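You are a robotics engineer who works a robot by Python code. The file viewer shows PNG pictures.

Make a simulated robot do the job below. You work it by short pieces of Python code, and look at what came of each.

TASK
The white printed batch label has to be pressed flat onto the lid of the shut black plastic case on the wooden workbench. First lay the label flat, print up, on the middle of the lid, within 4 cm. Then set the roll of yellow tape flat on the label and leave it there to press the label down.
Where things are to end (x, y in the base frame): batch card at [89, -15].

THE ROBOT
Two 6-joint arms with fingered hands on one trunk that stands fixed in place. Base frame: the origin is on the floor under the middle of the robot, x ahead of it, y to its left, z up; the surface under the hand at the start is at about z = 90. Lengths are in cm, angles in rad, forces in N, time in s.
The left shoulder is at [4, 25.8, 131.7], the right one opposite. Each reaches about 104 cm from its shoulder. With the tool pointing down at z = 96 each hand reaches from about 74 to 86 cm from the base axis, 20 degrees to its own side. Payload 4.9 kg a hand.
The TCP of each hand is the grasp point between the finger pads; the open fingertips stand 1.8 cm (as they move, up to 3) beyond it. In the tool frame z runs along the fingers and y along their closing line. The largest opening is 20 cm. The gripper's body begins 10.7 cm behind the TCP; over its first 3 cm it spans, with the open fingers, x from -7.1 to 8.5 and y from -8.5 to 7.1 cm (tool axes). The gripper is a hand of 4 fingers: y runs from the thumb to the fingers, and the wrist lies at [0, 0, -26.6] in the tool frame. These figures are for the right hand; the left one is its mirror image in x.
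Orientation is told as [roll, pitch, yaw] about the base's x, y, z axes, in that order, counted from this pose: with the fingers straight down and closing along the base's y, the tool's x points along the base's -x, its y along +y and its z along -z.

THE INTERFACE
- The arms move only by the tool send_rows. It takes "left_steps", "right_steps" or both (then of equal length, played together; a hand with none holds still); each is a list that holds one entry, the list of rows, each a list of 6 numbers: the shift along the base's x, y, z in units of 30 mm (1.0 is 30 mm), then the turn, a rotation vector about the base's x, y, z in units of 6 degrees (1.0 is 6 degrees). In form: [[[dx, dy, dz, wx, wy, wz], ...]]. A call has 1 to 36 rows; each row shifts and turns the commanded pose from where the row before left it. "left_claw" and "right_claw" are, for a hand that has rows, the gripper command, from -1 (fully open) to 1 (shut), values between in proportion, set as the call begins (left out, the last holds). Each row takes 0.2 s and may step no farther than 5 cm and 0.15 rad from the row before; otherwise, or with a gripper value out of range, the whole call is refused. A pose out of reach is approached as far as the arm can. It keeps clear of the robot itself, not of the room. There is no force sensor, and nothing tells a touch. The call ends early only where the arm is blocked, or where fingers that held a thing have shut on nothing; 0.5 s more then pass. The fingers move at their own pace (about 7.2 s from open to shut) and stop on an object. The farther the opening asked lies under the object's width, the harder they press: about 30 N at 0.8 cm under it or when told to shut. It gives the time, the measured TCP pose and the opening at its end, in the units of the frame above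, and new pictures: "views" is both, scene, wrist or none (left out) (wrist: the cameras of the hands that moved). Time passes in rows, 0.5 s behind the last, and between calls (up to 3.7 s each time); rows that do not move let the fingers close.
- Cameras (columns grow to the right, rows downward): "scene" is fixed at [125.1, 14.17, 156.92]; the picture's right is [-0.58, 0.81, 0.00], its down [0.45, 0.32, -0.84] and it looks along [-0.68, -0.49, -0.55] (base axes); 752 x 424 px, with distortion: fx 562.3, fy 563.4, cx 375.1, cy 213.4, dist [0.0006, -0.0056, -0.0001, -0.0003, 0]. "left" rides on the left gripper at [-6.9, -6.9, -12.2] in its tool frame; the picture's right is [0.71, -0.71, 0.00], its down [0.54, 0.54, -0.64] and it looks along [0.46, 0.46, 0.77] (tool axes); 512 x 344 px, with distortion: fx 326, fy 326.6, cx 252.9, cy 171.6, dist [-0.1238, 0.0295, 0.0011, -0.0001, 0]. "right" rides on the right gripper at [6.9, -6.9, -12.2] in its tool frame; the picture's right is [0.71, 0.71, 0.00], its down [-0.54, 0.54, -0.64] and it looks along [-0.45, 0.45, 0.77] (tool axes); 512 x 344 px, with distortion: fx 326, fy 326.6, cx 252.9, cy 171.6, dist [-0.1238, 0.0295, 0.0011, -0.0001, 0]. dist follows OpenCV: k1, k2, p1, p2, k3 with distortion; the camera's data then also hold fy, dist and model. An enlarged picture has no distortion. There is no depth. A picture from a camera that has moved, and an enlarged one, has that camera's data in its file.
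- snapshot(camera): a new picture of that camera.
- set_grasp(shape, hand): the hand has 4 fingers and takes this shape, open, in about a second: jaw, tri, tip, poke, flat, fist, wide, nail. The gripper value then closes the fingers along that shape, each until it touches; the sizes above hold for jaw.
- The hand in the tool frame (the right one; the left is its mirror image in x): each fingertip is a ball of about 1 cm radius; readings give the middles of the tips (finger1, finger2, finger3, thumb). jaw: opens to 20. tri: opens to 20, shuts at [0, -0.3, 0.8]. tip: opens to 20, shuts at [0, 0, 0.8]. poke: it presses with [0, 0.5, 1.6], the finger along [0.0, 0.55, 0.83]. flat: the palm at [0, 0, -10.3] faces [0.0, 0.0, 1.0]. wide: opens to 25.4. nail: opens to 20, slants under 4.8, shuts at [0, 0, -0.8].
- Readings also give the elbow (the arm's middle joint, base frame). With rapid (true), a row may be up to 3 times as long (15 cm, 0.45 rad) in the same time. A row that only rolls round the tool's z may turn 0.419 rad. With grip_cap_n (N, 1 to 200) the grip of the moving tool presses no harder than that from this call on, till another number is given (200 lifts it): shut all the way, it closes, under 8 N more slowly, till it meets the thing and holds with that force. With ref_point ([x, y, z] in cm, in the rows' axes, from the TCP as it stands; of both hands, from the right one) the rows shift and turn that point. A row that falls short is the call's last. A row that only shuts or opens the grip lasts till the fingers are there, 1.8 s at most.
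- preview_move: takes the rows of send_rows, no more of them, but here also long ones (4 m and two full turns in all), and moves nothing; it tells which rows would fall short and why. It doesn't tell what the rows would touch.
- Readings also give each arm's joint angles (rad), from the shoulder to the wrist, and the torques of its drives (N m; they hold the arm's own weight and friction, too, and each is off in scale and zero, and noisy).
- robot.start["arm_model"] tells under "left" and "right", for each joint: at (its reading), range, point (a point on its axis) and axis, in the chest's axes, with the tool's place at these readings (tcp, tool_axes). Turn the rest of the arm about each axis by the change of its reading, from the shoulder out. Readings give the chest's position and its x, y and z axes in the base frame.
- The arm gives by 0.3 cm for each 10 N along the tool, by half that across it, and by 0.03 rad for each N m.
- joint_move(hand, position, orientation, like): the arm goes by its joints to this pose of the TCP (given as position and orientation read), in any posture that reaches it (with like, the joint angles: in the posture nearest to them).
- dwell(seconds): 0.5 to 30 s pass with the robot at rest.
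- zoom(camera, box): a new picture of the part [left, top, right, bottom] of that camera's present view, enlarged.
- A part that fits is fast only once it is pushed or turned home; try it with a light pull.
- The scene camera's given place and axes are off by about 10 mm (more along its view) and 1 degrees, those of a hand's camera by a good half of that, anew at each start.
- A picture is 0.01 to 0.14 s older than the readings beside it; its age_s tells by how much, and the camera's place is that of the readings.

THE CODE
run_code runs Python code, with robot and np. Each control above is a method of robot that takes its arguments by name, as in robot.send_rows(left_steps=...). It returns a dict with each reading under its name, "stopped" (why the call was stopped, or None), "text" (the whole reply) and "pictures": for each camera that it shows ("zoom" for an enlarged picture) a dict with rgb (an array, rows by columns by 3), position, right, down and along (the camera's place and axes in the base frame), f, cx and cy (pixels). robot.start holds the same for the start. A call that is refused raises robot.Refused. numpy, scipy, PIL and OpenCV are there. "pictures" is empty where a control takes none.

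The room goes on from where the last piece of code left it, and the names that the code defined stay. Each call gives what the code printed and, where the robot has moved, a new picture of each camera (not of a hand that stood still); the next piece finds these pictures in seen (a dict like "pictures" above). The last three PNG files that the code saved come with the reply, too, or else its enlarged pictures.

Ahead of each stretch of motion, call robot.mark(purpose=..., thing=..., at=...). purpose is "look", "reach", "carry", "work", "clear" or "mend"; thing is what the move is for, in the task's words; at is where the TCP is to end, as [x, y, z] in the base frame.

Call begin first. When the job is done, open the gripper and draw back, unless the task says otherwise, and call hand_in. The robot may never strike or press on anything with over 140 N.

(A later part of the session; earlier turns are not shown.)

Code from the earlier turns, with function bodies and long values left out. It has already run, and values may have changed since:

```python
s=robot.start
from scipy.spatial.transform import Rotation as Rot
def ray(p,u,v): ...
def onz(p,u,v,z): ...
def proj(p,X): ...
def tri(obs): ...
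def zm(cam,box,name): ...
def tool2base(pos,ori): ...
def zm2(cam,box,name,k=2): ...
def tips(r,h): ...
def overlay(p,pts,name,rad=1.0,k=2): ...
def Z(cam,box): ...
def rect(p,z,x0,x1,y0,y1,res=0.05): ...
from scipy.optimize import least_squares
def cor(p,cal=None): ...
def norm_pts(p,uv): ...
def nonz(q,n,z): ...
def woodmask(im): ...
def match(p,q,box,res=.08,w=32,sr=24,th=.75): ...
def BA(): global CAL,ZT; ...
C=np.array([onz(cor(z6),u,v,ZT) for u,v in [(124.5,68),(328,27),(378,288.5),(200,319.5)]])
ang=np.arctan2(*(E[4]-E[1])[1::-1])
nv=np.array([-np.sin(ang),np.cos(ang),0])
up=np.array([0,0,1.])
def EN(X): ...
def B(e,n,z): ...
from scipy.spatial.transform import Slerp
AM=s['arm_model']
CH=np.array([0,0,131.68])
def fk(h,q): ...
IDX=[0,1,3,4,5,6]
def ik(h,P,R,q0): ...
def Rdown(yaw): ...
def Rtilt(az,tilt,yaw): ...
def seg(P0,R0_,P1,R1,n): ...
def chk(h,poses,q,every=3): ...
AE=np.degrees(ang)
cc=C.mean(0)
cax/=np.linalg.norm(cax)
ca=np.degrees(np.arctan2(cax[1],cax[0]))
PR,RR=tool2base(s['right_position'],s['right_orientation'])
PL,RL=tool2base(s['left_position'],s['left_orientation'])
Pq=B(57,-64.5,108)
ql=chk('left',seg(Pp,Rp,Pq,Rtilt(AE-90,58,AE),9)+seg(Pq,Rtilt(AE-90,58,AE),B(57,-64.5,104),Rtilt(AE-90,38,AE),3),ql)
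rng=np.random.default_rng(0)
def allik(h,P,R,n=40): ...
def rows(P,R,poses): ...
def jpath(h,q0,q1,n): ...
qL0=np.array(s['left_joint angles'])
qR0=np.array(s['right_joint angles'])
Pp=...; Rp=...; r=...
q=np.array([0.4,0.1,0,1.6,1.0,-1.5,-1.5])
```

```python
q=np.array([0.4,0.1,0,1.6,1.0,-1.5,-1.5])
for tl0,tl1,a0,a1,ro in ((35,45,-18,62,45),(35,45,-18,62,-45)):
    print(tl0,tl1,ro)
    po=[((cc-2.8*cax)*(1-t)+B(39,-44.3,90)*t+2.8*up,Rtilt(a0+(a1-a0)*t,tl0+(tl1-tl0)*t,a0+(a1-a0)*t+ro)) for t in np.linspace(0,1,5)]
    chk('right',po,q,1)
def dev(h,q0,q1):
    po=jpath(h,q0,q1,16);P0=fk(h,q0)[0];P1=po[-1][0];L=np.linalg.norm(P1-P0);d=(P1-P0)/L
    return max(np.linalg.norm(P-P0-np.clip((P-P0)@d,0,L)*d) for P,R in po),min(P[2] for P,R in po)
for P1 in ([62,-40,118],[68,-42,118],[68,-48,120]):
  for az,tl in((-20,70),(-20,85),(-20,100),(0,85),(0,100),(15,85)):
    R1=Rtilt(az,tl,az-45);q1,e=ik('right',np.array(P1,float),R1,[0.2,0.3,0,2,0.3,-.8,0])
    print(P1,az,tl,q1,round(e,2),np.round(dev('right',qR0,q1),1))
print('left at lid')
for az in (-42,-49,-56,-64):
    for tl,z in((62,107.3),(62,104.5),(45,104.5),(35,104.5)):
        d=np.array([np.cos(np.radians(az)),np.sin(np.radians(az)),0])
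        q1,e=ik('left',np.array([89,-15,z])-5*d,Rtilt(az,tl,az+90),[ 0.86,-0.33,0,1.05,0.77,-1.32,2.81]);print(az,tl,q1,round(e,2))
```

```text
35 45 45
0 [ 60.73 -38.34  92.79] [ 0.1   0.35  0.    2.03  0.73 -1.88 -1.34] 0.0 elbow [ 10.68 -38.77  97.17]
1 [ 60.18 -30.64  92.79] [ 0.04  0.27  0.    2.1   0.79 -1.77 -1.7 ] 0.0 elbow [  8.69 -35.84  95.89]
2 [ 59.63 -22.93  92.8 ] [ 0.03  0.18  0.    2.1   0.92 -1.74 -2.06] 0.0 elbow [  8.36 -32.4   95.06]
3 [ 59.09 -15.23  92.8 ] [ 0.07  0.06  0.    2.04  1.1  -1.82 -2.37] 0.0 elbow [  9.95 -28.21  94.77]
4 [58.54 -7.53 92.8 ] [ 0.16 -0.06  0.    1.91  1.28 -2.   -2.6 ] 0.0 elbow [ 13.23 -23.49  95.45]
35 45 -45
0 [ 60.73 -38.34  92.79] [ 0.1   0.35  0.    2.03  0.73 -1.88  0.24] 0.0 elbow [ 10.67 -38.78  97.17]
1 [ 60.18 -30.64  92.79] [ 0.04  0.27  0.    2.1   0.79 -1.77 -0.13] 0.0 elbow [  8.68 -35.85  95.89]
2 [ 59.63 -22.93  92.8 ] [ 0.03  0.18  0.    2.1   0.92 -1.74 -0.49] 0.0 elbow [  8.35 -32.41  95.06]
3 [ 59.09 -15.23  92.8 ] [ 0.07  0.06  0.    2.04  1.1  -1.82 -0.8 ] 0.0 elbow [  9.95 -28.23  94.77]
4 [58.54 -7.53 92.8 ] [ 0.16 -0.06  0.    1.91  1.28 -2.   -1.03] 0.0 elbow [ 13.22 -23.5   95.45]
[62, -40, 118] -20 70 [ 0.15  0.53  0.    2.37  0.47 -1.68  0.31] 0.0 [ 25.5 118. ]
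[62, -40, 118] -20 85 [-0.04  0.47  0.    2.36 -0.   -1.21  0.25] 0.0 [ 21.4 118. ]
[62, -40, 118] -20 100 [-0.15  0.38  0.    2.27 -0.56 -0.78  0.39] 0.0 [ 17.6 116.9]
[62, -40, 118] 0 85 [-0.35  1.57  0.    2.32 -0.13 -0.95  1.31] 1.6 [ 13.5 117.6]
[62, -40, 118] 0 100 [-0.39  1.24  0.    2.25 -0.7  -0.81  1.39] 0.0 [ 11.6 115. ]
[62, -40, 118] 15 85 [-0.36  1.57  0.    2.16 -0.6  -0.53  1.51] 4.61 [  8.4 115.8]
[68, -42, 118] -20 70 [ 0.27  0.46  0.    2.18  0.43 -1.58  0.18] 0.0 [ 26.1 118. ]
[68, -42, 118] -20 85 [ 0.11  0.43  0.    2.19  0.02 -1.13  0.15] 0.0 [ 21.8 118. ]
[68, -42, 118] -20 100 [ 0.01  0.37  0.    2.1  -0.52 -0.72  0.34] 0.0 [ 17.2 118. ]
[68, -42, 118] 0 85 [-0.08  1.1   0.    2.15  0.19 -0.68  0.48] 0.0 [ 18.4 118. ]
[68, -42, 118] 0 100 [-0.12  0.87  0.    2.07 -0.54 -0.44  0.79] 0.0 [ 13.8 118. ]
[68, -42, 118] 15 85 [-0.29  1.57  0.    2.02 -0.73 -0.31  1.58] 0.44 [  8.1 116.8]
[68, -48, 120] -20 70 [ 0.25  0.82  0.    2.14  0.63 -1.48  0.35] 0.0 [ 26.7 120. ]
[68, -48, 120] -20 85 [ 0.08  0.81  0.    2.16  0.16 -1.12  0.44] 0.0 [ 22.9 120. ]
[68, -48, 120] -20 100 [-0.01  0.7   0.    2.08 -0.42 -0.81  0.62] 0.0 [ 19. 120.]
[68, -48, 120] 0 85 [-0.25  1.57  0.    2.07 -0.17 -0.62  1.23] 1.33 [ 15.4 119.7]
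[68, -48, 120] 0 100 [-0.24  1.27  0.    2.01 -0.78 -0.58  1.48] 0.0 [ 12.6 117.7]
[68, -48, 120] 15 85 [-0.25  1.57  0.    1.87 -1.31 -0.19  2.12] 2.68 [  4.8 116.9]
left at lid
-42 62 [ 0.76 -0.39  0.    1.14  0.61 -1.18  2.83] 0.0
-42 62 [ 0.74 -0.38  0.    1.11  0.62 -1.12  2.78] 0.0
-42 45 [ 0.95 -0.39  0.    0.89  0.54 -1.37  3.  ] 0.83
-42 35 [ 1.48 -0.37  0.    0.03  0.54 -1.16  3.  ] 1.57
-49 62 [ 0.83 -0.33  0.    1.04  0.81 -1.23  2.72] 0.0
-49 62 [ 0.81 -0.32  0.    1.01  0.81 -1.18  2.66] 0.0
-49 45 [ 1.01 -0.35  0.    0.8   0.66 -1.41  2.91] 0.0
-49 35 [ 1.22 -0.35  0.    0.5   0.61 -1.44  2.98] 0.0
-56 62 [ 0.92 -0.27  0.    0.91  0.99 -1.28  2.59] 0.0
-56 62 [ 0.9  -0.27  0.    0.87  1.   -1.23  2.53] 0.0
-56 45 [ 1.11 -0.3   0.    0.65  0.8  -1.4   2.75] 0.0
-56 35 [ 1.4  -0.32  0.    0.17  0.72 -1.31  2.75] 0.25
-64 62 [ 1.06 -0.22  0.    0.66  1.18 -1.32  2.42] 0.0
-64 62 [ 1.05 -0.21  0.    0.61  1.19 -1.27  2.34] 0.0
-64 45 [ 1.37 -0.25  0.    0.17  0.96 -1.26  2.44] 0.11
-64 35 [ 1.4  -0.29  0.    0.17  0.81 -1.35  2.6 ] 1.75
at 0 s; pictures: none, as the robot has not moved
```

```python
def ori(R): return [float(x) for x in Rot.from_matrix(R@np.diag([-1,1,-1.])).as_euler('xyz')]
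best=[]
for P1 in ([64,-40,116],[66,-41,117],[66,-38,115],[62,-38,114]):
  for az in (-5,-12,-20):
    for tl in (80,85,90,95):
        R1=Rtilt(az,tl,az-135);q1,e=ik('right',np.array(P1,float),R1,[0.0,0.5,0,2.2,0,-.8,2])
        d=dev('right',qR0,q1)[0]
        if e<.05 and d<18.5: best.append((tl,round(d,1),az,P1,q1,EN(fk('right',q1)[2][3])))
best.sort(key=lambda b:b[:2])
for b in best[:14]:print(b)
```

```text
(85, np.float64(17.7), -5, [62, -38, 114], array([-0.24,  0.93,  0.  ,  2.33, -0.03, -0.88,  2.15]), array([-35.42, -43.12, 109.3 ]))
(85, np.float64(18.1), -5, [64, -40, 116], array([-0.18,  1.04,  0.  ,  2.28,  0.04, -0.87,  2.21]), array([-35.47, -46.05, 112.53]))
(90, np.float64(16.4), -5, [62, -38, 114], array([-0.27,  0.85,  0.  ,  2.3 , -0.23, -0.77,  2.17]), array([-35.  , -40.8 , 106.96]))
(90, np.float64(16.9), -5, [64, -40, 116], array([-0.21,  0.96,  0.  ,  2.26, -0.16, -0.78,  2.23]), array([-35.1 , -44.1 , 109.95]))
(90, np.float64(17.7), -5, [66, -41, 117], array([-0.13,  0.92,  0.  ,  2.21, -0.07, -0.75,  2.12]), array([-33.41, -44.45, 108.77]))
(90, np.float64(17.9), -5, [66, -38, 115], array([-0.11,  0.66,  0.  ,  2.21, -0.05, -0.72,  1.82]), array([-29.04, -39.24, 101.98]))
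(95, np.float64(15.0), -5, [62, -38, 114], array([-0.28,  0.76,  0.  ,  2.27, -0.44, -0.66,  2.22]), array([-34.26, -38.42, 104.75]))
(95, np.float64(15.6), -5, [64, -40, 116], array([-0.22,  0.87,  0.  ,  2.23, -0.37, -0.68,  2.28]), array([-34.4 , -41.95, 107.36]))
(95, np.float64(16.4), -5, [66, -41, 117], array([-0.15,  0.84,  0.  ,  2.18, -0.29, -0.65,  2.18]), array([-32.8 , -42.66, 106.67]))
(95, np.float64(16.4), -5, [66, -38, 115], array([-0.13,  0.61,  0.  ,  2.18, -0.26, -0.59,  1.9 ]), array([-28.68, -37.56, 100.9 ]))
(95, np.float64(17.0), -12, [62, -38, 114], array([-0.22,  0.49,  0.  ,  2.27, -0.42, -0.71,  1.96]), array([-28.79, -32.65,  98.93]))
(95, np.float64(17.3), -12, [66, -38, 115], array([-0.09,  0.4 ,  0.  ,  2.19, -0.31, -0.68,  1.77]), array([-23.56, -33.15,  97.2 ]))
(95, np.float64(17.6), -12, [64, -40, 116], array([-0.16,  0.61,  0.  ,  2.24, -0.33, -0.76,  2.02]), array([-29.28, -37.05, 100.94]))
(95, np.float64(17.6), -20, [66, -38, 115], array([-0.05,  0.18,  0.  ,  2.17, -0.46, -0.74,  1.69]), array([-17.25, -28.09,  94.85]))
at 0 s; pictures: none, as the robot has not moved
```

```python
P1=np.array([63,-38,114.5]);R1=Rtilt(-5,88,-140);q1,e=ik('right',P1,R1,[-0.24,0.9,0,2.3,-.1,-.8,2.15]);print(q1,e,dev('right',qR0,q1))
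robot.mark(purpose='reach',thing='white printed batch label',at=[60.7,-38.4,92.9])
r=robot.joint_move(hand='right',position=P1.tolist(),orientation=ori(R1),like=q1.tolist())
print(r['text'])
robot.mark(purpose='reach',thing='white printed batch label',at=[float(x) for x in B(39,-29,90.6)])
r=robot.set_grasp(shape='tip',hand='left')
print(r['text'])
```

```text
[-0.21  0.83  0.    2.3  -0.09 -0.8   2.06] 6.16476691829138e-14 (np.float64(17.430791788046403), np.float64(114.50000000000003))
t: 7.6
left_position: [73.56, 3.49, 130.26]
left_orientation: [0.001, -0.001, -0.387]
left_finger_gap: 19.98
left_shape: jaw
left_fingertips: [[-11.05, 0.04, 0.84], [-0.06, 11.04, 0.82], [11.03, -0.07, 0.84], [-0.01, -11.01, 0.84]]
left_joint angles: [1.784, -0.295, 0.0, 0.246, 1.232, -2.717, 2.667]
left_joint torques: [34.73, 0.0, -1.28, 10.73, 0.14, -0.04, -0.29]
left_elbow: [37.93, 15.0, 142.43]
right_position: [63.05, -38.14, 114.54]
right_orientation: [1.523, 0.783, -1.694]
right_finger_gap: 20.0
right_shape: jaw
right_fingertips: [[11.01, -0.11, 0.79], [0.03, 10.96, 0.83], [-10.92, -0.11, 0.8], [-0.07, -11.04, 0.76]]
right_joint angles: [-0.714, 2.313, 0.0, 2.295, 2.253, 1.562, -0.234]
right_joint torques: [20.61, 9.02, -0.43, -1.48, -1.49, 0.7, 0.45]
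right_elbow: [22.76, -53.21, 148.68]
chest position: [-0.04, -0.07, 131.56]
chest axes: [[1.0, -0.0001, 0.0001], [0.0001, 1.0, 0.0002], [-0.0001, -0.0002, 1.0]]
t: 8.5
left_position: [73.57, 3.52, 130.26]
left_orientation: [0.001, -0.001, -0.387]
left_finger_gap: 19.97
left_shape: tip
left_fingertips: [[-14.49, -0.01, -1.23], [-0.06, 11.04, 0.82], [14.55, -0.01, -1.25], [-0.01, -11.01, 0.84]]
left_joint angles: [1.784, -0.295, 0.0, 0.246, 1.232, -2.717, 2.667]
left_joint torques: [34.96, -0.04, -1.16, 11.5, 0.32, 0.09, -0.32]
left_elbow: [37.93, 15.0, 142.43]
right_position: [63.06, -38.11, 114.56]
right_orientation: [1.523, 0.783, -1.692]
right_finger_gap: 20.0
right_shape: jaw
right_fingertips: [[11.01, -0.11, 0.79], [0.03, 10.96, 0.83], [-10.92, -0.11, 0.8], [-0.07, -11.04, 0.76]]
right_joint angles: [-0.714, 2.313, 0.0, 2.295, 2.253, 1.562, -0.234]
right_joint torques: [20.04, 9.69, -0.75, -1.53, -1.54, 0.81, 0.46]
right_elbow: [22.76, -53.21, 148.68]
chest position: [-0.03, -0.05, 131.56]
chest axes: [[1.0, 0.0, 0.0], [0.0, 1.0, 0.0], [0.0, 0.0, 1.0]]
at 8 s; pictures: scene, right
```

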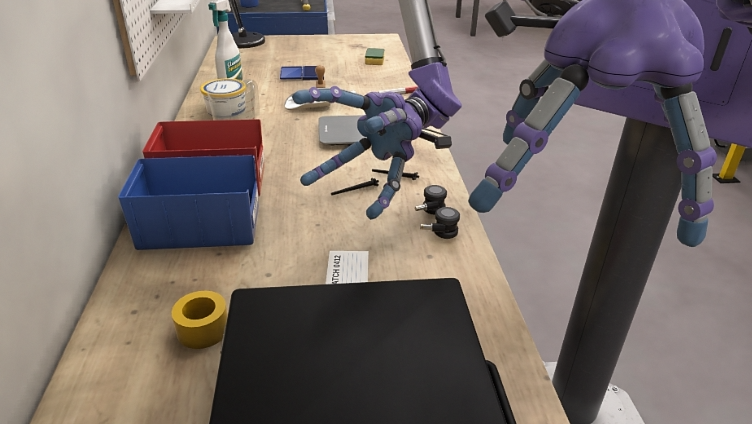

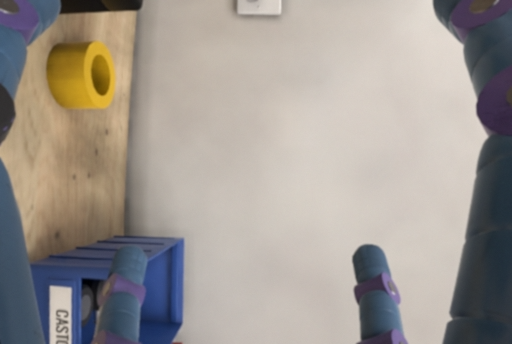

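```python
qR=np.array(r['right_joint angles']);PR,RR=tool2base(r['right_position'],r['right_orientation'])
def dev2(h,q0,q1,n=24):
    po=jpath(h,q0,q1,n);P0=fk(h,q0)[0];P1=po[-1][0];L=np.linalg.norm(P1-P0);d=(P1-P0)/max(L,1e-6)
    return np.round([max(np.linalg.norm(P-P0-np.clip((P-P0)@d,0,L)*d) for P,R in po),max(np.linalg.norm(P-P0-(i+1)/n*L*d) for i,(P,R) in enumerate(po)),min(P[2] for P,R in po)-min(P0[2],P1[2])],1)
for q in allik('right',PR,RR,80): print(q,'from start',dev2('right',qR0,q),'from here',dev2('right',qR,q),np.linalg.norm(q-q1),abs(q-q1).max())
Ph=cc-2.9*cax+6*up;Rh=Rtilt(-30,33,-165)
print(robot.preview_move(right_steps=[rows(PR,RR,seg(PR,RR,Ph,Rh,12))])['text'])
```

```text
[-0.71  2.31  0.    2.29  0.03 -1.56 -2.46] from start [ 9.  16.5  0. ] from here [ 32.3  32.4 -23.6] 4.843843229166329 4.521858040538098
[-0.21  0.83  0.    2.29  2.63  0.8  -1.49] from start [32.7 34.7  0. ] from here [ 7.9  7.9 -2.6] 4.756940899860762 3.555246883917624
[-0.21  0.84  0.    2.29 -0.09 -0.8   2.07] from start [17.4 20.3  0. ] from here [20.1 20.1 -3.7] 0.009183108574583656 0.006508184921961702
[-0.71  2.31  0.    2.29  2.25  1.56 -0.23] from start [35.3 36.   0. ] from here [0. 0. 0.] 4.330966414298555 2.360555165636876
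right hand would fall short: row 5, 6, 7, 8, 9, 10, 11, 12 (row 5: joint 2 at its end (1 is at the shoulder); short by 1.5 cm and 0.087 rad; another posture of the arm reaches the last pose)
right fingertips at the last pose, as now bent (base frame): [[70.5, -35.0, 99.5], [62.7, -48.4, 99.4], [51.5, -41.9, 91.0], [59.2, -28.4, 91.0]]
at 8 s; pictures: scene
```

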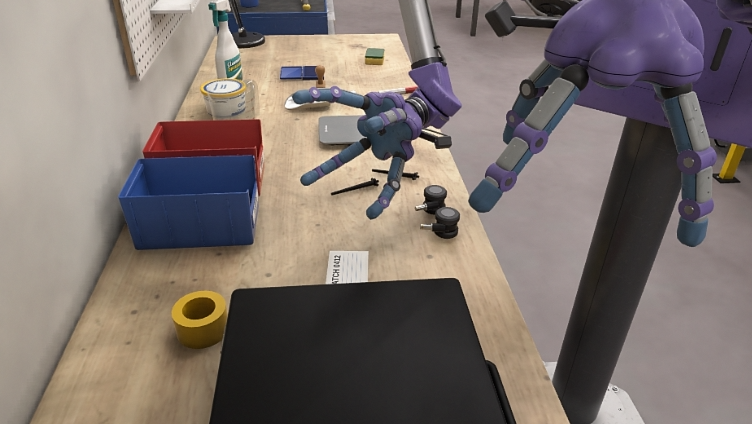

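```python
def other_wrist(q):
    o=q.copy();d=2*np.arctan2(np.cos(q[5]/2),0.5*abs(np.sin(q[5]/2)));o[5]=-q[5]
    o[4]=(q[4]+d+np.pi)%(2*np.pi)-np.pi;o[6]=(q[6]+d+np.pi)%(2*np.pi)-np.pi;return o
print(other_wrist(q1))
def elbclear(q,h='right'):
    e=EN(fk(h,q)[2][3]);return np.hypot(max(e[1]+40,0),e[2]-90)
best=[]
for P1 in ([64,-34,113],[68,-34,113],[64,-30,113],[68,-30,113],[72,-36,114],[60,-30,112]):
  for az in (-10,0,10,20):
    for tl in (55,65,75,85):
        R1=Rtilt(az,tl,az-135);q,e=ik('right',np.array(P1,float),R1,[0.0,0.5,0,2.2,0.5,-1.2,1.5])
        if e>.05: continue
        o=other_wrist(q);d=dev2('right',qR,q,16)
        if q[1]<.54 and abs(o[4])>2.92: best.append((d[1],d,az,tl,P1,q,round(elbclear(q),1)))
best.sort(key=lambda b:b[0])
for b in best[:20]:print(b[1:])
```

```text
[-0.21  0.83  0.    2.3   2.63  0.8  -1.5 ]
(array([10.2, 10.8, -0.1]), 10, 55, [68, -30, 113], array([ 0.34,  0.43,  0.  ,  2.12,  1.02, -1.74,  1.42]), np.float64(10.8))
(array([11.2, 11.2,  0. ]), 10, 85, [68, -30, 113], array([-0.02,  0.51,  0.  ,  2.16,  0.52, -0.69,  1.18]), np.float64(9.4))
(array([11.2, 11.3, -0.1]), 0, 55, [72, -36, 114], array([ 0.43,  0.44,  0.  ,  1.99,  0.91, -1.72,  1.49]), np.float64(12.4))
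(array([11. , 11.6,  0. ]), 10, 65, [68, -30, 113], array([ 0.2 ,  0.5 ,  0.  ,  2.17,  0.87, -1.37,  1.33]), np.float64(10.2))
(array([11.4, 11.7,  0. ]), 10, 75, [68, -30, 113], array([ 0.08,  0.53,  0.  ,  2.18,  0.69, -1.02,  1.26]), np.float64(9.8))
(array([11.9, 12.2,  0. ]), 0, 65, [72, -36, 114], array([ 0.3 ,  0.49,  0.  ,  2.05,  0.75, -1.4 ,  1.42]), np.float64(11.2))
(array([12.3, 12.4,  0. ]), 0, 85, [68, -30, 113], array([-0.  ,  0.25,  0.  ,  2.19,  0.25, -0.82,  1.22]), np.float64(10.4))
(array([12.4, 12.5, -0.3]), 0, 55, [68, -34, 113], array([ 0.34,  0.45,  0.  ,  2.13,  0.9 , -1.76,  1.56]), np.float64(11.0))
(array([12.2, 12.7,  0. ]), 0, 75, [72, -36, 114], array([ 0.18,  0.51,  0.  ,  2.08,  0.56, -1.07,  1.38]), np.float64(10.2))
(array([12.1, 12.8,  0. ]), 0, 85, [72, -36, 114], array([ 0.09,  0.49,  0.  ,  2.06,  0.33, -0.75,  1.35]), np.float64(9.2))
(array([12.4, 12.9,  0. ]), 0, 75, [68, -30, 113], array([ 0.1 ,  0.27,  0.  ,  2.22,  0.43, -1.17,  1.29]), np.float64(8.7))
(array([13.4, 13.5,  0. ]), 0, 65, [68, -34, 113], array([ 0.19,  0.5 ,  0.  ,  2.18,  0.71, -1.42,  1.49]), np.float64(10.2))
(array([13.8, 13.8,  0. ]), 0, 85, [68, -34, 113], array([-0.02,  0.49,  0.  ,  2.17,  0.25, -0.77,  1.43]), np.float64(9.2))
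(array([14., 14.,  0.]), 0, 75, [68, -34, 113], array([ 0.07,  0.52,  0.  ,  2.2 ,  0.5 , -1.09,  1.45]), np.float64(9.5))
(array([12.6, 15.1,  0. ]), 0, 75, [64, -30, 113], array([-0.01,  0.35,  0.  ,  2.33,  0.42, -1.18,  1.39]), np.float64(9.2))
at 8 s; pictures: none, as the robot has not moved
```

```python
P1=np.array([67,-34.5,112.]);R1=Rtilt(-3,50,-138)
sol=allik('right',P1,R1,80)
for q in sol: print(q,dev2('right',qR,q),elbclear(q),other_wrist(q))
if len(sol)==1 and sol[0][5]<0 and dev2('right',qR,sol[0])[1]<15:
    robot.mark(purpose='reach',thing='white printed batch label',at=[60.7,-38.4,92.9])
    try:
        r=robot.joint_move(hand='right',position=P1.tolist(),orientation=ori(R1),like=[round(float(x),3) for x in sol[0]])
        print(r['text'])
    except robot.Refused as ex: print('refused',ex)
```

```text
[ 0.37  0.41  0.    2.12  0.94 -1.93  1.65] [12.4 12.5 -0.6] 10.855881522510032 [ 0.37  0.41  0.    2.12  2.83  1.93 -2.74]
[ 0.37  0.41  0.    2.12  2.83  1.93 -2.74] [23.6 26.  -2.9] 10.848585060925558 [ 0.37  0.41  0.    2.12 -1.57 -1.93 -0.86]
at 8 s; pictures: none, as the robot has not moved
```

```python
P1=np.array([67,-34.5,112.]);R1=Rtilt(0,54,-135)
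sol=allik('right',P1,R1,80)
for q in sol: print(q,dev2('right',qR,q),elbclear(q),other_wrist(q))
if len(sol)==1 and sol[0][5]<0 and dev2('right',qR,sol[0])[1]<15:
    robot.mark(purpose='reach',thing='white printed batch label',at=[60.7,-38.4,92.9])
    try:
        r=robot.joint_move(hand='right',position=P1.tolist(),orientation=ori(R1),like=[round(float(x),3) for x in sol[0]])
        print(r['text'])
    except robot.Refused as ex: print('refused',ex)
```

```text
[ 0.3   0.49  0.    2.15  0.93 -1.75  1.59] [12.9 12.9 -0.3] 11.25307818056686 [ 0.3   0.49  0.    2.15  2.99  1.75 -2.63]
refused it found no way there; nothing moved
at 8 s; pictures: scene
```

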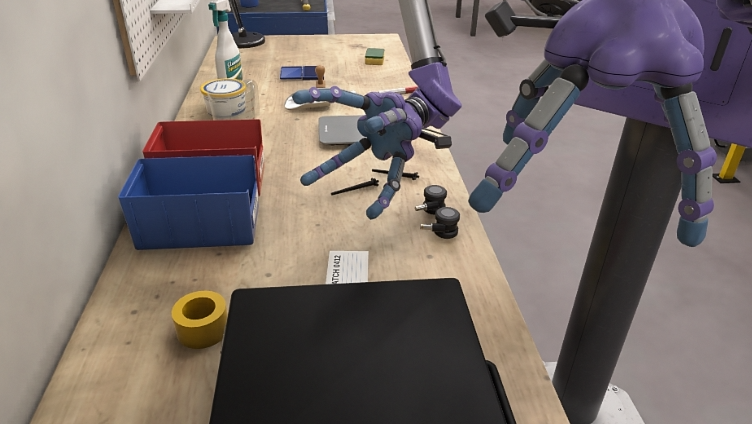

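```python
qB=sol[0]
for n in (18,30):
    po=jpath('right',qR,qB,n)
    print(robot.preview_move(right_steps=[rows(PR,RR,po)])['text'].split('\n')[0])
qA=np.array([0.37,0.41,0,2.12,2.7,1.93,-2.0])
po=jpath('right',qR,qA,30)
print(po[-1][0],po[-1][1][:,2],dev2('right',qR,qA))
print(robot.preview_move(right_steps=[rows(PR,RR,po)])['text'].split('\n')[0])
zz=zm2('scene',[280,0,500,230],'arm',2)
```

```text
every row is in reach
every row is in reach
[ 67.28 -38.03 113.03] [ 0.77 -0.17 -0.61] [24.  24.7 -2. ]
every row is in reach
arm 1030.2 348.6 390.1
at 8 s; pictures: scene, arm.png
```

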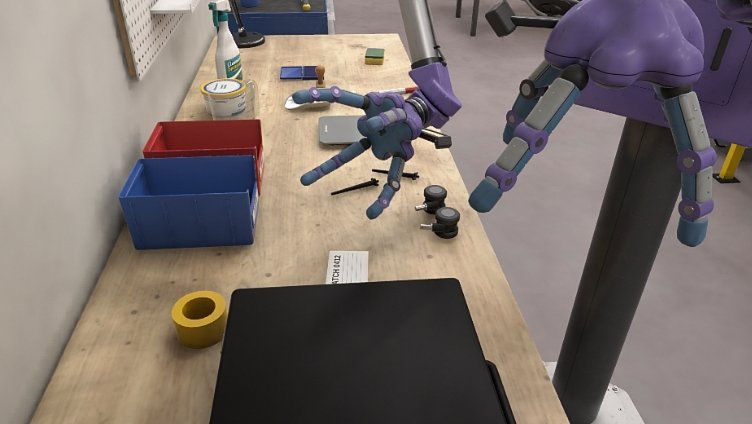

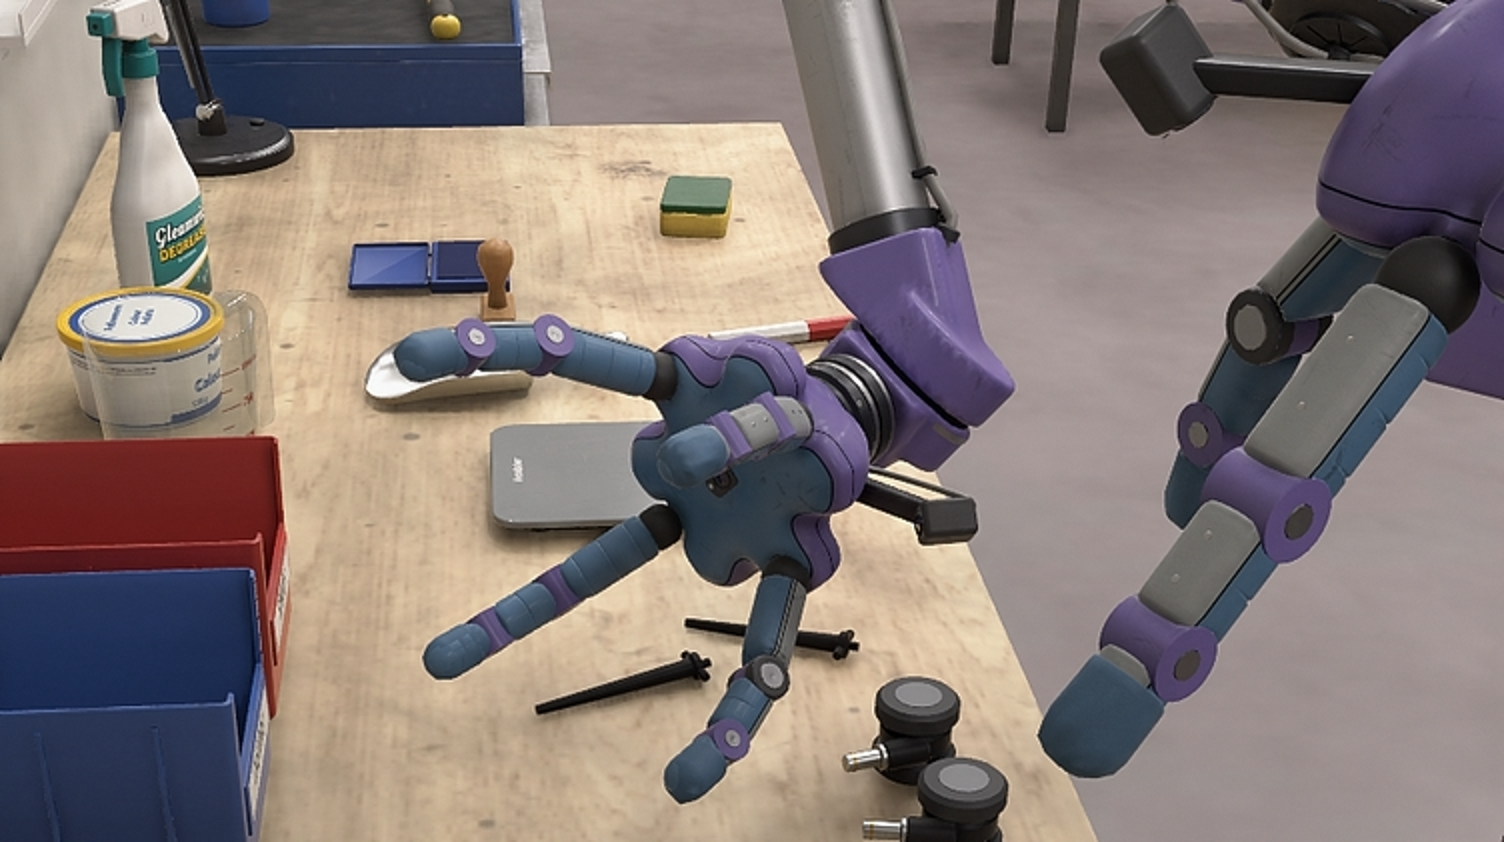

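```python
from scipy.interpolate import CubicSpline
def hd(az): return np.array([np.cos(np.radians(az)),np.sin(np.radians(az)),0])
A0,A1,T0,T1=-28,56,33,42
mid=np.array([-1.7,-1.7,0.8])   # middle of the two lower fingertips (thumb, finger3) at a gap of 4.8
Rh=Rtilt(A0,T0,A0-135);F0=cc-2.9*cax;F0[2]=91.0
Ph=F0+1.5*up-Rh@mid
qH,e=ik('right',Ph,Rh,[0.2,0.3,0,2,0.7,-2,1.9]);print(Ph,qH,e)
po=jpath('right',qR,qH,16)
for i,(P,R) in enumerate(po):
    q=qR+(qH-qR)*(i+1)/16;print(EN(P),R[:,2],q,round(elbclear(q),1))
PL,RL=tool2base(r['left_position'],r['left_orientation'])
Rp=Rtilt(-62,78,28);Pp=B(40.5,-36.5,90.6);Ppre=Pp-7*hd(-62)
qa,ea=ik('left',Ppre,Rp,[-0.3,-0.26,0,1.81,1.7,-1.24,1.83]);print(Ppre,qa,ea)
pl=jpath('left',qL0,qa,26)
for P,R in pl[1::3]:print(EN(P),EN(P+R@[14.5,0,-1.2]),EN(P+R@[-14.5,0,-1.2]))
print(robot.preview_move(left_steps=[rows(PL,RL,pl+seg(Ppre,Rp,Pp,Rp,5)+seg(Pp,Rp,Pp+3*up,Rp,2))])['text'])
```

```text
[ 62.04 -39.14  94.48] [ 0.21  0.27  0.    1.97  0.69 -2.05  1.98] 2.91277558172353e-13
[ 24.34 -68.89 115.74] [ 1.    0.06 -0.02] [-0.66  2.19  0.    2.27  2.16  1.34 -0.1 ] 56.7
[ 25.79 -67.31 116.68] [ 0.98  0.2  -0.01] [-0.6   2.06  0.    2.25  2.06  1.11  0.04] 54.2
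[ 26.63 -65.68 117.14] [ 0.95  0.32 -0.01] [-0.54  1.93  0.    2.23  1.96  0.88  0.18] 51.2
[ 27.01 -64.21 116.94] [ 0.91  0.42 -0.03] [-0.48  1.8   0.    2.21  1.86  0.66  0.32] 47.7
[ 27.07 -63.09 116.02] [ 0.87  0.49 -0.07] [-0.43  1.67  0.    2.19  1.76  0.43  0.46] 43.8
[ 26.94 -62.48 114.42] [ 0.84  0.53 -0.12] [-0.37  1.55  0.    2.17  1.67  0.21  0.6 ] 39.6
[ 26.72 -62.45 112.25] [ 0.82  0.55 -0.19] [-0.31  1.42  0.    2.15  1.57 -0.02  0.73] 35.3
[ 26.46 -63.01 109.68] [ 0.8   0.53 -0.27] [-0.25  1.29  0.    2.13  1.47 -0.25  0.87] 30.8
[ 26.14 -64.08 106.88] [ 0.8   0.49 -0.36] [-0.2   1.16  0.    2.11  1.37 -0.47  1.01] 26.5
[ 25.76 -65.52 104.04] [ 0.79  0.42 -0.45] [-0.14  1.03  0.    2.09  1.27 -0.7   1.15] 22.3
[ 25.26 -67.13 101.33] [ 0.78  0.33 -0.54] [-0.08  0.91  0.    2.07  1.18 -0.92  1.29] 18.5
[ 24.61 -68.68  98.9 ] [ 0.76  0.22 -0.62] [-0.02  0.78  0.    2.05  1.08 -1.15  1.42] 15.0
[ 23.81 -69.95  96.87] [ 0.72  0.1  -0.69] [ 0.04  0.65  0.    2.03  0.98 -1.38  1.56] 12.1
[ 22.88 -70.73  95.38] [ 0.66 -0.02 -0.75] [ 0.09  0.52  0.    2.01  0.88 -1.6   1.7 ] 9.8
[ 21.85 -70.9   94.54] [ 0.58 -0.14 -0.8 ] [ 0.15  0.39  0.    1.99  0.78 -1.83  1.84] 8.3
[ 20.76 -70.36  94.48] [ 0.48 -0.26 -0.84] [ 0.21  0.27  0.    1.97  0.69 -2.05  1.98] 8.0
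[51.23  5.5  90.6 ] [-0.22  0.1   0.    1.91  1.72 -1.29  2.18] 2.417701188810169e-13
[ 57.59 -48.39 124.52] [ 50.88 -35.51 125.22] [ 64.62 -61.03 126.18]
[ 57.2  -50.74 116.61] [ 49.74 -38.25 116.67] [ 65.34 -62.6  118.75]
[ 56.59 -51.48 109.44] [ 48.09 -39.69 109.03] [ 66.05 -62.28 111.82]
[ 55.71 -50.61 103.1 ] [ 46.01 -39.78 102.41] [ 66.47 -60.1  105.48]
[ 54.36 -48.22  97.74] [ 43.5  -38.57  96.94] [ 66.29 -56.24  99.93]
[ 52.36 -44.56  93.58] [ 40.46 -36.21  92.85] [ 65.25 -51.04  95.45]
[ 49.61 -39.97  90.89] [ 36.87 -32.97  90.34] [ 63.21 -44.92  92.34]
[ 46.14 -34.88  89.86] [ 32.75 -29.18  89.63] [ 60.23 -38.39  90.78]
[ 42.11 -29.69  90.6 ] [ 28.27 -25.21  90.85] [ 56.49 -31.89  90.85]
every row is in reach
left fingertips at the last pose, as now bent (base frame): [[66.9, 7.1, 93.8], [53.9, 0.6, 82.6], [41.3, -6.5, 93.7], [56.1, -3.5, 104.1]]
at 8 s; pictures: scene
```

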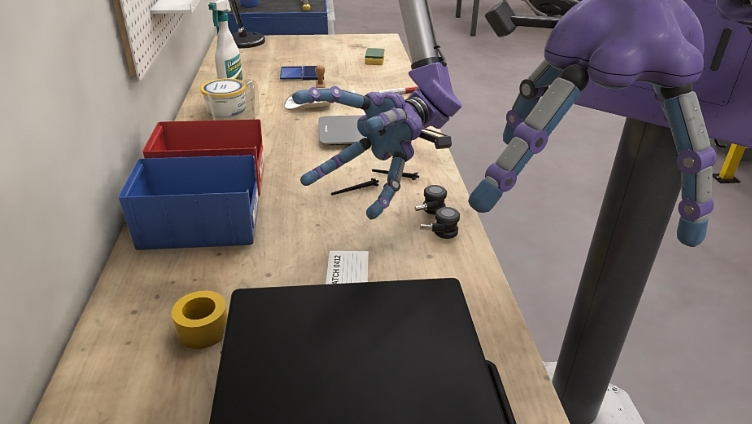

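```python
def handpts(h,shape,gap):
    S=[]
    for k,d in enumerate(([1,0],[0,1],[-1,0],[0,-1])):
        b=np.array([5.8,-11.7])
        if shape=='tip' and k in(0,2): ch=[b,np.array([14.5,-1.25])]
        else:
            t=np.array([gap/2+1,.8]);dp=t-[0,2.6];v=dp-b;L=min(np.linalg.norm(v),10.99);u=v/np.linalg.norm(v)
            a=(6.9**2-4.1**2+L*L)/(2*L);pp=b+a*u+np.sqrt(6.9**2-a*a)*np.array([u[1],-u[0]]);ch=[b,pp,dp,t]
        for a,c in zip(ch[:-1],ch[1:]):
            for t in np.linspace(0,1,int(np.linalg.norm(c-a))+2)[:-1]:
                p=a+(c-a)*t;S.append([p[0]*d[0],p[0]*d[1],p[1],1.3 if np.linalg.norm(p-ch[-1])>2 else 1.05])
        p=ch[-1];S.append([p[0]*d[0],p[0]*d[1],p[1],1.0])
    for a in np.arange(12)*np.pi/6: S.append([4.5*np.cos(a),4.5*np.sin(a),-13.4,3.0])
    S+=[[0,0,-20,4],[0,0,-26.6,7],[7.3 if h=='right' else -7.3,-7.3,-13,2.4]]
    return np.array(S)
BOX={'bench':([-130,-115,85],[89.6,-40,90]),'case':([40,-87.2,90],[74,-52.8,102.2]),'handle':([49,-53,94],[65,-48.8,100]),'bin':([-25,-112,90],[13.3,-86.8,103]),'castor':([0,-55,90],[14.5,-45.5,95])}
def clear(h,shape,gaps,poses,boxes=BOX):
    gaps=np.broadcast_to(gaps,(len(poses),));out={k:(99,0) for k in boxes}
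    for i,((P,R),g) in enumerate(zip(poses,gaps)):
        S=handpts(h,shape,g);X=EN(S[:,:3]@R.T+P)
        for k,(lo,hi) in boxes.items():
            d=(np.linalg.norm(np.maximum(0,np.maximum(lo-X,X-hi)),axis=1)-S[:,3]).min()
            if d<out[k][0]:out[k]=(round(float(d),2),i)
    return out
def ease(n,a=.25):
    t=(np.arange(n)+.5)/n;v=np.minimum(1,np.minimum(t,1-t)/a+.08);return np.cumsum(v)/v.sum()
def bez(pts,t):
    pts=[np.array(p,float) for p in pts]
    while len(pts)>1: pts=[a+(b-a)*t for a,b in zip(pts[:-1],pts[1:])]
    return pts[0]
N=27
pl=[]
d0=PL-fk('left',qL0)[0]
for t in ease(N):
    P,R=fk('left',qL0+(qa-qL0)*t)[:2];pl.append((P+d0*(1-t)+4*t*(1-t)*(11*nv+5*up),R))
gp=np.maximum(4.8,20-np.arange(N)*.2*2.6)
print(clear('left','tip',gp,pl))
qM=qR+(qH-qR)*11.5/16;d0=PR-fk('right',qR)[0];print(d0)
pr=[(fk('right',qR+(qM-qR)*t)[0]+d0,fk('right',qR+(qM-qR)*t)[1]) for t in ease(N,.15)]
print(clear('right','jaw',gp,pr))
print(robot.preview_move(left_steps=[rows(PL,RL,pl)],right_steps=[rows(PR,RR,pr)])['text'])
print(robot.preview_move(right_steps=[rows(PR,RR,pr+seg(*pr[-1],Ph,Rh,8))])['text'])
a=np.array(rows(PL,RL,pl));print(np.linalg.norm(a[:,:3],axis=1).max()*3,np.linalg.norm(a[:,3:],axis=1).max()*.1047)
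```

```text
{'bench': (5.32, 19), 'case': (6.77, 12), 'handle': (4.99, 14), 'bin': (55.12, 5), 'castor': (23.57, 26)}
[ 0.04 -0.05  0.01]
{'bench': (5.64, 26), 'case': (10.41, 24), 'handle': (21.99, 6), 'bin': (11.19, 0), 'castor': (8.33, 25)}
left hand would fall short: row 3, 4, 5, 6, 7, 8, 9, 10, 11, 12, 13, 14, 15, 16, 17, 18, 19, 20, 21, 22, 23, 24, 25, 26 (row 3: joint 5 at its end (1 is at the shoulder); short by 1.4 cm and 0.052 rad; another posture of the arm reaches the last pose)
left fingertips at the last pose, as now bent (base frame): [[63.6, 13.3, 90.8], [50.6, 6.8, 79.6], [38.0, -0.3, 90.8], [52.8, 2.7, 101.1]]
right fingertips at the last pose, as now bent (base frame): [[67.4, -27.2, 107.3], [70.3, -42.1, 104.1], [60.9, -41.3, 91.9], [58.0, -26.5, 95.0]]
every row is in reach
right fingertips at the last pose, as now bent (base frame): [[71.7, -35.5, 98.0], [64.4, -49.1, 97.9], [53.0, -43.0, 89.6], [60.2, -29.3, 89.6]]
2.587746513069499 0.09691994414826055
at 8 s; pictures: scene
```

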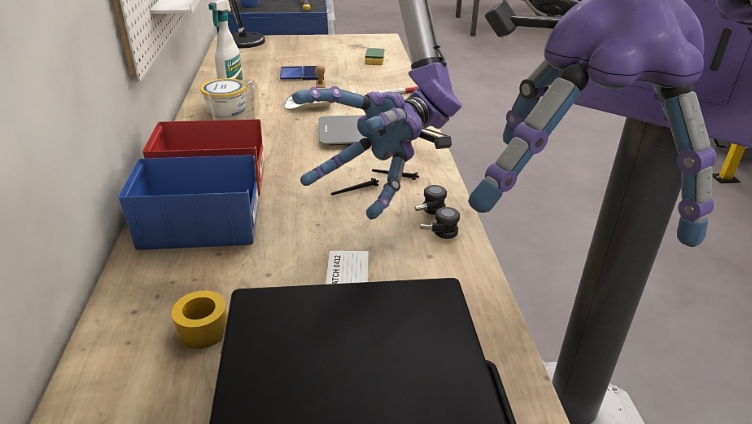

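```python
d0=PL-fk('left',qL0)[0]
for b in (.15,.25,.3):
    qm=(qL0+qa)/2+np.array([0,b,0,0.15,0,0,0])
    pl=[]
    for t in ease(N):
        P,R=fk('left',bez([qL0,qm,qa],t))[:2];pl.append((P+d0*(1-t),R))
    print(b,clear('left','tip',gp,pl),clear('left','tip',20,pl))
    print(robot.preview_move(left_steps=[rows(PL,RL,pl)],right_steps=[rows(PR,RR,pr)])['text'].split('\n')[0])
    if b==.25: plk=pl
for P,R in plk[2::4]:print(EN(P))
```

```text
0.15 {'bench': (-0.78, 16), 'case': (0.35, 14), 'handle': (1.99, 15), 'bin': (53.47, 7), 'castor': (23.57, 26)} {'bench': (-1.0, 14), 'case': (0.35, 14), 'handle': (2.75, 16), 'bin': (52.14, 8), 'castor': (23.57, 26)}
every row is in reach
0.25 {'bench': (0.33, 15), 'case': (1.37, 13), 'handle': (2.78, 14), 'bin': (55.24, 3), 'castor': (23.57, 26)} {'bench': (0.61, 13), 'case': (1.37, 13), 'handle': (3.75, 15), 'bin': (54.42, 5), 'castor': (23.57, 26)}
every row is in reach
0.3 {'bench': (1.09, 14), 'case': (2.99, 13), 'handle': (3.26, 14), 'bin': (55.31, 0), 'castor': (23.57, 26)} {'bench': (1.73, 13), 'case': (2.99, 13), 'handle': (3.85, 15), 'bin': (55.04, 3), 'castor': (23.57, 26)}
every row is in reach
[ 58.9  -46.71 127.59]
[ 62.71 -47.87 118.02]
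[ 64.2  -46.22 106.79]
[ 60.99 -42.31  97.6 ]
[ 53.65 -37.22  91.86]
[ 45.37 -31.99  90.27]
[ 42.11 -29.69  90.6 ]
at 8 s; pictures: scene
```

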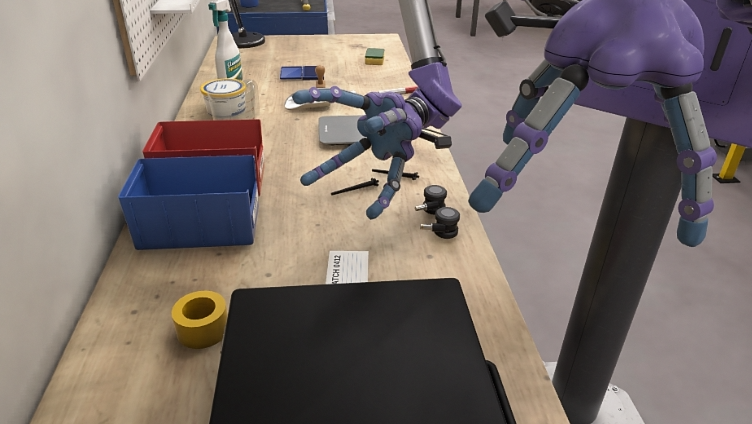

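```python
qm=(qL0+qa)/2+np.array([0,.3,0,0.5,0,0,0])
pl=[]
for t in ease(N):
    P,R=fk('left',bez([qL0,qm,qa],t))[:2];pl.append((P+d0*(1-t),R))
c=clear('left','tip',gp,pl);print(c,clear('left','tip',20,pl))
for P,R in pl[2::4]:print(EN(P))
pv=robot.preview_move(left_steps=[rows(PL,RL,pl)],right_steps=[rows(PR,RR,pr)])['text'].split('\n')[0];print(pv)
CMD={'left':(PL,RL),'right':(PR,RR)}
def go(left=None,right=None,**kw):
    global r
    a={}
    if left: a['left_steps']=[rows(*CMD['left'],left)]
    if right: a['right_steps']=[rows(*CMD['right'],right)]
    r=robot.send_rows(**a,**kw)
    print('stopped',r['stopped'],'t',r['t'])
    for h,p in(('left',left),('right',right)):
        if p:
            CMD[h]=p[-1];P,R=tool2base(r[h+'_position'],r[h+'_orientation'])
            print(h,'pos',P,'EN',EN(P),'err',P-p[-1][0],np.degrees(Rot.from_matrix(R@p[-1][1].T).as_rotvec()),'gap',r[h+'_finger_gap'])
            print(' q',r[h+'_joint angles'],'tau',r[h+'_joint torques']);print(' tips',r[h+'_fingertips']);print(EN(tips(r,h)))
    ex=[l for l in r['text'].split('\n') if not l.startswith(('left_','right_','t:','chest'))]
    if ex:print(ex)
    return r
if min(v[0] for v in c.values())>4 and pv.startswith('every'):
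    robot.mark(purpose='reach',thing='white printed batch label',at=[62.0,-39.1,93.0])
    go(left=pl,right=pr,left_claw=0.5,right_claw=0.52)
```

```text
{'bench': (3.5, 18), 'case': (7.94, 16), 'handle': (6.66, 18), 'bin': (55.38, 0), 'castor': (23.57, 26)} {'bench': (3.02, 16), 'case': (7.94, 16), 'handle': (6.66, 18), 'bin': (55.38, 0), 'castor': (23.57, 26)}
[ 59.31 -46.84 128.69]
[ 64.41 -47.81 122.37]
[ 66.27 -45.61 113.56]
[ 62.21 -41.72 104.9 ]
[ 53.92 -37.01  97.6 ]
[ 45.38 -32.    92.48]
[ 42.11 -29.69  90.6 ]
every row is in reach
at 8 s; pictures: scene
```

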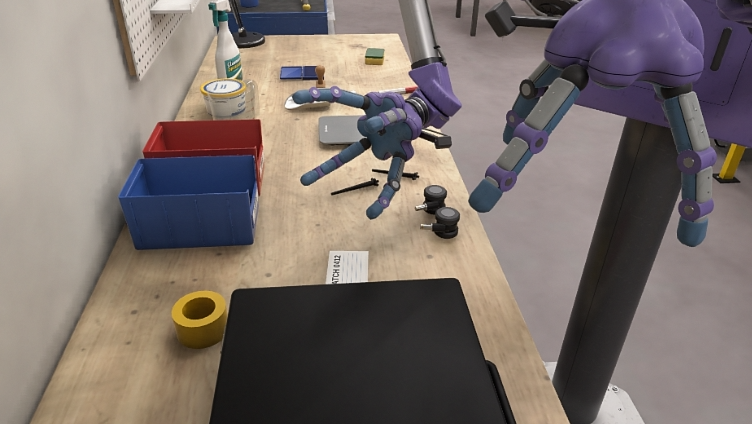

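```python
qm=(qL0+qa)/2+np.array([0,.34,0,0.55,0,0,0])
pl=[]
for t in ease(N):
    P,R=fk('left',bez([qL0,qm,qa],t))[:2];pl.append((P+d0*(1-t),R))
c=clear('left','tip',gp,pl);print(c)
pv=robot.preview_move(left_steps=[rows(PL,RL,pl)],right_steps=[rows(PR,RR,pr)])['text'].split('\n')[0];print(pv)
if min(v[0] for v in c.values())>3.4 and pv.startswith('every'):
    robot.mark(purpose='reach',thing='white printed batch label',at=[62.0,-39.1,93.0])
    go(left=pl,right=pr,left_claw=0.5,right_claw=0.52)
    print(qM)
```

```text
{'bench': (4.2, 18), 'case': (9.12, 16), 'handle': (7.47, 18), 'bin': (55.42, 0), 'castor': (23.57, 26)}
every row is in reach
stopped None t 14.3
left pos [51.35  5.43 90.51] EN [ 42.15 -29.82  90.51] err [ 0.12 -0.07 -0.09] [-0.21  0.08  0.3 ] gap 4.98
 q [-0.218, 0.093, 0.0, 1.904, 1.723, -1.285, 2.175] tau [11.4, -1.18, -0.9, 12.46, 1.78, 0.84, -0.3]
 tips [[-14.2, 0.07, -1.0], [0.03, 3.47, 0.87], [14.57, 0.0, -1.32], [0.02, -3.47, 0.77]]
[[ 56.21 -32.05  90.6 ]
 [ 42.08 -29.95  86.94]
 [ 28.25 -25.28  90.82]
 [ 41.81 -31.25  93.75]]
right pos [ 63.71 -34.6  100.03] EN [ 25.01 -68.05 100.03] err [ 0.09  0.   -0.05] [0.02 0.07 0.05] gap 4.78
 q [-0.742, 2.302, 0.0, 2.059, 2.358, 0.492, 0.452] tau [22.34, 9.3, -0.25, -2.22, -0.82, 1.02, 0.44]
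 tips [[3.37, -0.01, 0.76], [0.01, 3.32, 0.83], [-3.37, -0.01, 0.75], [-0.02, -3.36, 0.8]]
[[ 27.78 -67.29 101.95]
 [ 25.5  -71.31 100.94]
 [ 23.39 -69.24  97.23]
 [ 25.76 -65.24  98.16]]
["left joints allow a turn about the tool's z of: [5.061, -0.698]", "right joints allow a turn about the tool's z of: [1.571, -4.363]"]
[-0.05  0.84  0.    2.06  1.13 -1.04  1.35]
at 14 s; pictures: scene, right, left
```

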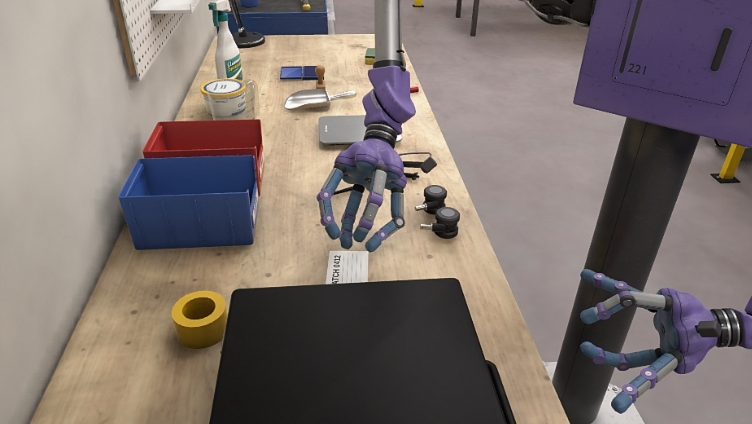

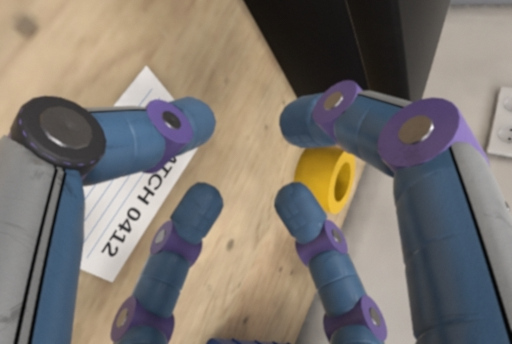

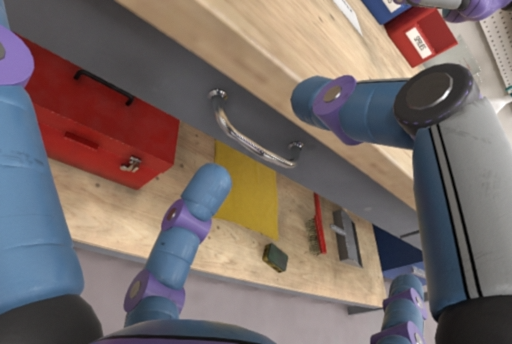

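```python
R1p=dict(seen['right'],cam='right');L1p=dict(seen['left'],cam='left');r1=r
qR=np.array(r['right_joint angles']);PR,RR=CMD['right']
def dragpose(t,F,mid=mid):
    az=A0+(A1-A0)*t;R=Rtilt(az,T0+(T1-T0)*t,az-135);return F-R@mid,R
F1=B(39.5,-41.5,91)-2.9*hd(ca+A1-A0);FM=B(24,-46,91)
test=[dragpose(t,bez([F0,FM,F1],t)) for t in (.33,.66,1)]
d0=PR-fk('right',qR)[0];print(d0)
for t in np.linspace(0,1,11):
    q=qR+(qH-qR)*t;P,R,pts=fk('right',q);print(EN(P),pts[5],q)
tc=(qR[1]-np.pi/2)/(qR[1]-qH[1])
for n in (20,24,27):
  for bump in (0,.1,.2,.3,.45,.6,.9):
    po=[]
    for t in ease(n,.15):
        P,R,_=fk('right',qR+(qH-qR)*t);po.append((P+d0*(1-t)+np.array([-.6,-.8,0])*bump*np.exp(-((t-tc)/.15)**2),R))
    print(n,bump,robot.preview_move(right_steps=[rows(PR,RR,po+test)])['text'].split('\n')[0])
```

```text
[-0.01  0.02  0.11]
[ 24.94 -68.02  99.97] [ 43.17 -41.85 115.29] [-0.74  2.3   0.    2.06  2.36  0.49  0.45]
[ 23.4  -66.95 100.76] [ 42.62 -44.71 116.31] [-0.65  2.1   0.    2.05  2.19  0.24  0.6 ]
[ 21.58 -66.1  100.65] [ 41.95 -46.85 116.61] [-0.55  1.89  0.    2.04  2.02 -0.02  0.76]
[ 19.85 -65.76  99.61] [ 41.41 -48.17 116.31] [-0.46  1.69  0.    2.03  1.86 -0.27  0.91]
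[ 18.54 -66.05  97.88] [ 41.19 -48.58 115.58] [-0.36  1.49  0.    2.02  1.69 -0.53  1.06]
[ 17.84 -66.96  95.84] [ 41.44 -48.04 114.65] [-0.27  1.28  0.    2.01  1.52 -0.78  1.21]
[ 17.77 -68.29  93.94] [ 42.24 -46.55 113.81] [-0.17  1.08  0.    2.01  1.36 -1.04  1.37]
[ 18.22 -69.71  92.59] [ 43.56 -44.14 113.35] [-0.08  0.88  0.    2.    1.19 -1.29  1.52]
[ 19.   -70.79  92.11] [ 45.31 -40.88 113.54] [ 0.02  0.67  0.    1.99  1.02 -1.55  1.67]
[ 19.91 -71.12  92.69] [ 47.29 -36.9  114.62] [ 0.11  0.47  0.    1.98  0.85 -1.8   1.82]
[ 20.76 -70.36  94.48] [ 49.26 -32.34 116.76] [ 0.21  0.27  0.    1.97  0.69 -2.05  1.98]
20 0 right hand would fall short: row 23 (row 23: the arm would meet the robot's body; short by 5.2 cm and 0.262 rad; no clear posture reaches the last pose from here; it does with the tool turned by [-0.07, 0.209, 0.122] rad about the base axes)
20 0.1 right hand would fall short: row 23 (row 23: the arm would meet the robot's body; short by 5.3 cm and 0.262 rad; no clear posture reaches the last pose from here; it does with the tool turned by [-0.07, 0.209, 0.122] rad about the base axes)
20 0.2 right hand would fall short: row 23 (row 23: the arm would meet the robot's body; short by 5.3 cm and 0.262 rad; no clear posture reaches the last pose from here; it does with the tool turned by [-0.07, 0.209, 0.122] rad about the base axes)
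20 0.3 right hand would fall short: row 8, 23 (row 8: the arm can't take that pose from this posture; short by 1.3 cm and 0.035 rad; no clear posture reaches the last pose from here; it does with the tool turned by [-0.07, 0.209, 0.122] rad about the base axes)
20 0.45 right hand would fall short: row 7, 8, 23 (row 7: the arm can't take that pose from this posture; short by 0.8 cm and 0.017 rad; no clear posture reaches the last pose from here; it does with the tool turned by [-0.07, 0.209, 0.122] rad about the base axes)
20 0.6 right hand would fall short: row 7, 8, 23 (row 7: the arm can't take that pose from this posture; short by 0.9 cm and 0.017 rad; no clear posture reaches the last pose from here; it does with the tool turned by [-0.07, 0.209, 0.122] rad about the base axes)
20 0.9 right hand would fall short: row 5, 7, 8, 9, 23 (row 5: the arm can't take that pose from this posture; short by 0.7 cm and 0.017 rad; no clear posture reaches the last pose from here; it does with the tool turned by [-0.07, 0.209, 0.122] rad about the base axes)
24 0 right hand would fall short: row 27 (row 27: the arm would meet the robot's body; short by 3.7 cm and 0.192 rad; no clear posture reaches the last pose from here; it does with the tool turned by [-0.07, 0.209, 0.122] rad about the base axes)
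24 0.1 right hand would fall short: row 27 (row 27: the arm would meet the robot's body; short by 4.0 cm and 0.192 rad; no clear posture reaches the last pose from here; it does with the tool turned by [-0.07, 0.209, 0.122] rad about the base axes)
24 0.2 right hand would fall short: row 27 (row 27: the arm would meet the robot's body; short by 3.8 cm and 0.192 rad; no clear posture reaches the last pose from here; it does with the tool turned by [-0.07, 0.209, 0.122] rad about the base axes)
24 0.3 right hand would fall short: row 9, 27 (row 9: the arm can't take that pose from this posture; short by 1.2 cm and 0.017 rad; no clear posture reaches the last pose from here; it does with the tool turned by [-0.07, 0.209, 0.122] rad about the base axes)
24 0.45 right hand would fall short: row 8, 9, 10, 27 (row 8: the arm can't take that pose from this posture; short by 0.6 cm and 0.017 rad; no clear posture reaches the last pose from here; it does with the tool turned by [-0.07, 0.209, 0.122] rad about the base axes)
24 0.6 right hand would fall short: row 8, 9, 10, 27 (row 8: the arm can't take that pose from this posture; short by 0.8 cm and 0.017 rad; no clear posture reaches the last pose from here; it does with the tool turned by [-0.07, 0.209, 0.122] rad about the base axes)
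24 0.9 right hand would fall short: row 8, 9, 10, 27 (row 8: the arm can't take that pose from this posture; short by 1.3 cm and 0.017 rad; no clear posture reaches the last pose from here; it does with the tool turned by [-0.07, 0.209, 0.122] rad about the base axes)
27 0 right hand would fall short: row 30 (row 30: the arm would meet the robot's body; short by 2.9 cm and 0.14 rad; no clear posture reaches the last pose from here; it does with the tool turned by [-0.07, 0.209, 0.122] rad about the base axes)
27 0.1 right hand would fall short: row 30 (row 30: the arm would meet the robot's body; short by 2.9 cm and 0.14 rad; no clear posture reaches the last pose from here; it does with the tool turned by [-0.07, 0.209, 0.122] rad about the base axes)
27 0.2 right hand would fall short: row 30 (row 30: the arm would meet the robot's body; short by 3.0 cm and 0.157 rad; no clear posture reaches the last pose from here; it does with the tool turned by [-0.07, 0.209, 0.122] rad about the base axes)
27 0.3 right hand would fall short: row 10, 30 (row 10: the arm can't take that pose from this posture; short by 1.0 cm and 0.017 rad; no clear posture reaches the last pose from here; it does with the tool turned by [-0.07, 0.209, 0.122] rad about the base axes)
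27 0.45 right hand would fall short: row 9, 10, 11, 30 (row 9: the arm can't take that pose from this posture; short by 0.7 cm and 0.017 rad; no clear posture reaches the last pose from here; it does with the tool turned by [-0.07, 0.209, 0.122] rad about the base axes)
27 0.6 right hand would fall short: row 9, 10, 11, 30 (row 9: the arm can't take that pose from this posture; short by 0.9 cm and 0.017 rad; no clear posture reaches the last pose from here; it does with the tool turned by [-0.07, 0.209, 0.122] rad about the base axes)
27 0.9 right hand would fall short: row 9, 10, 11, 12, 30 (row 9: the arm can't take that pose from this posture; short by 1.2 cm and 0.017 rad; no clear posture reaches the last pose from here; it does with the tool turned by [-0.07, 0.209, 0.122] rad about the base axes)
at 14 s; pictures: scene
```

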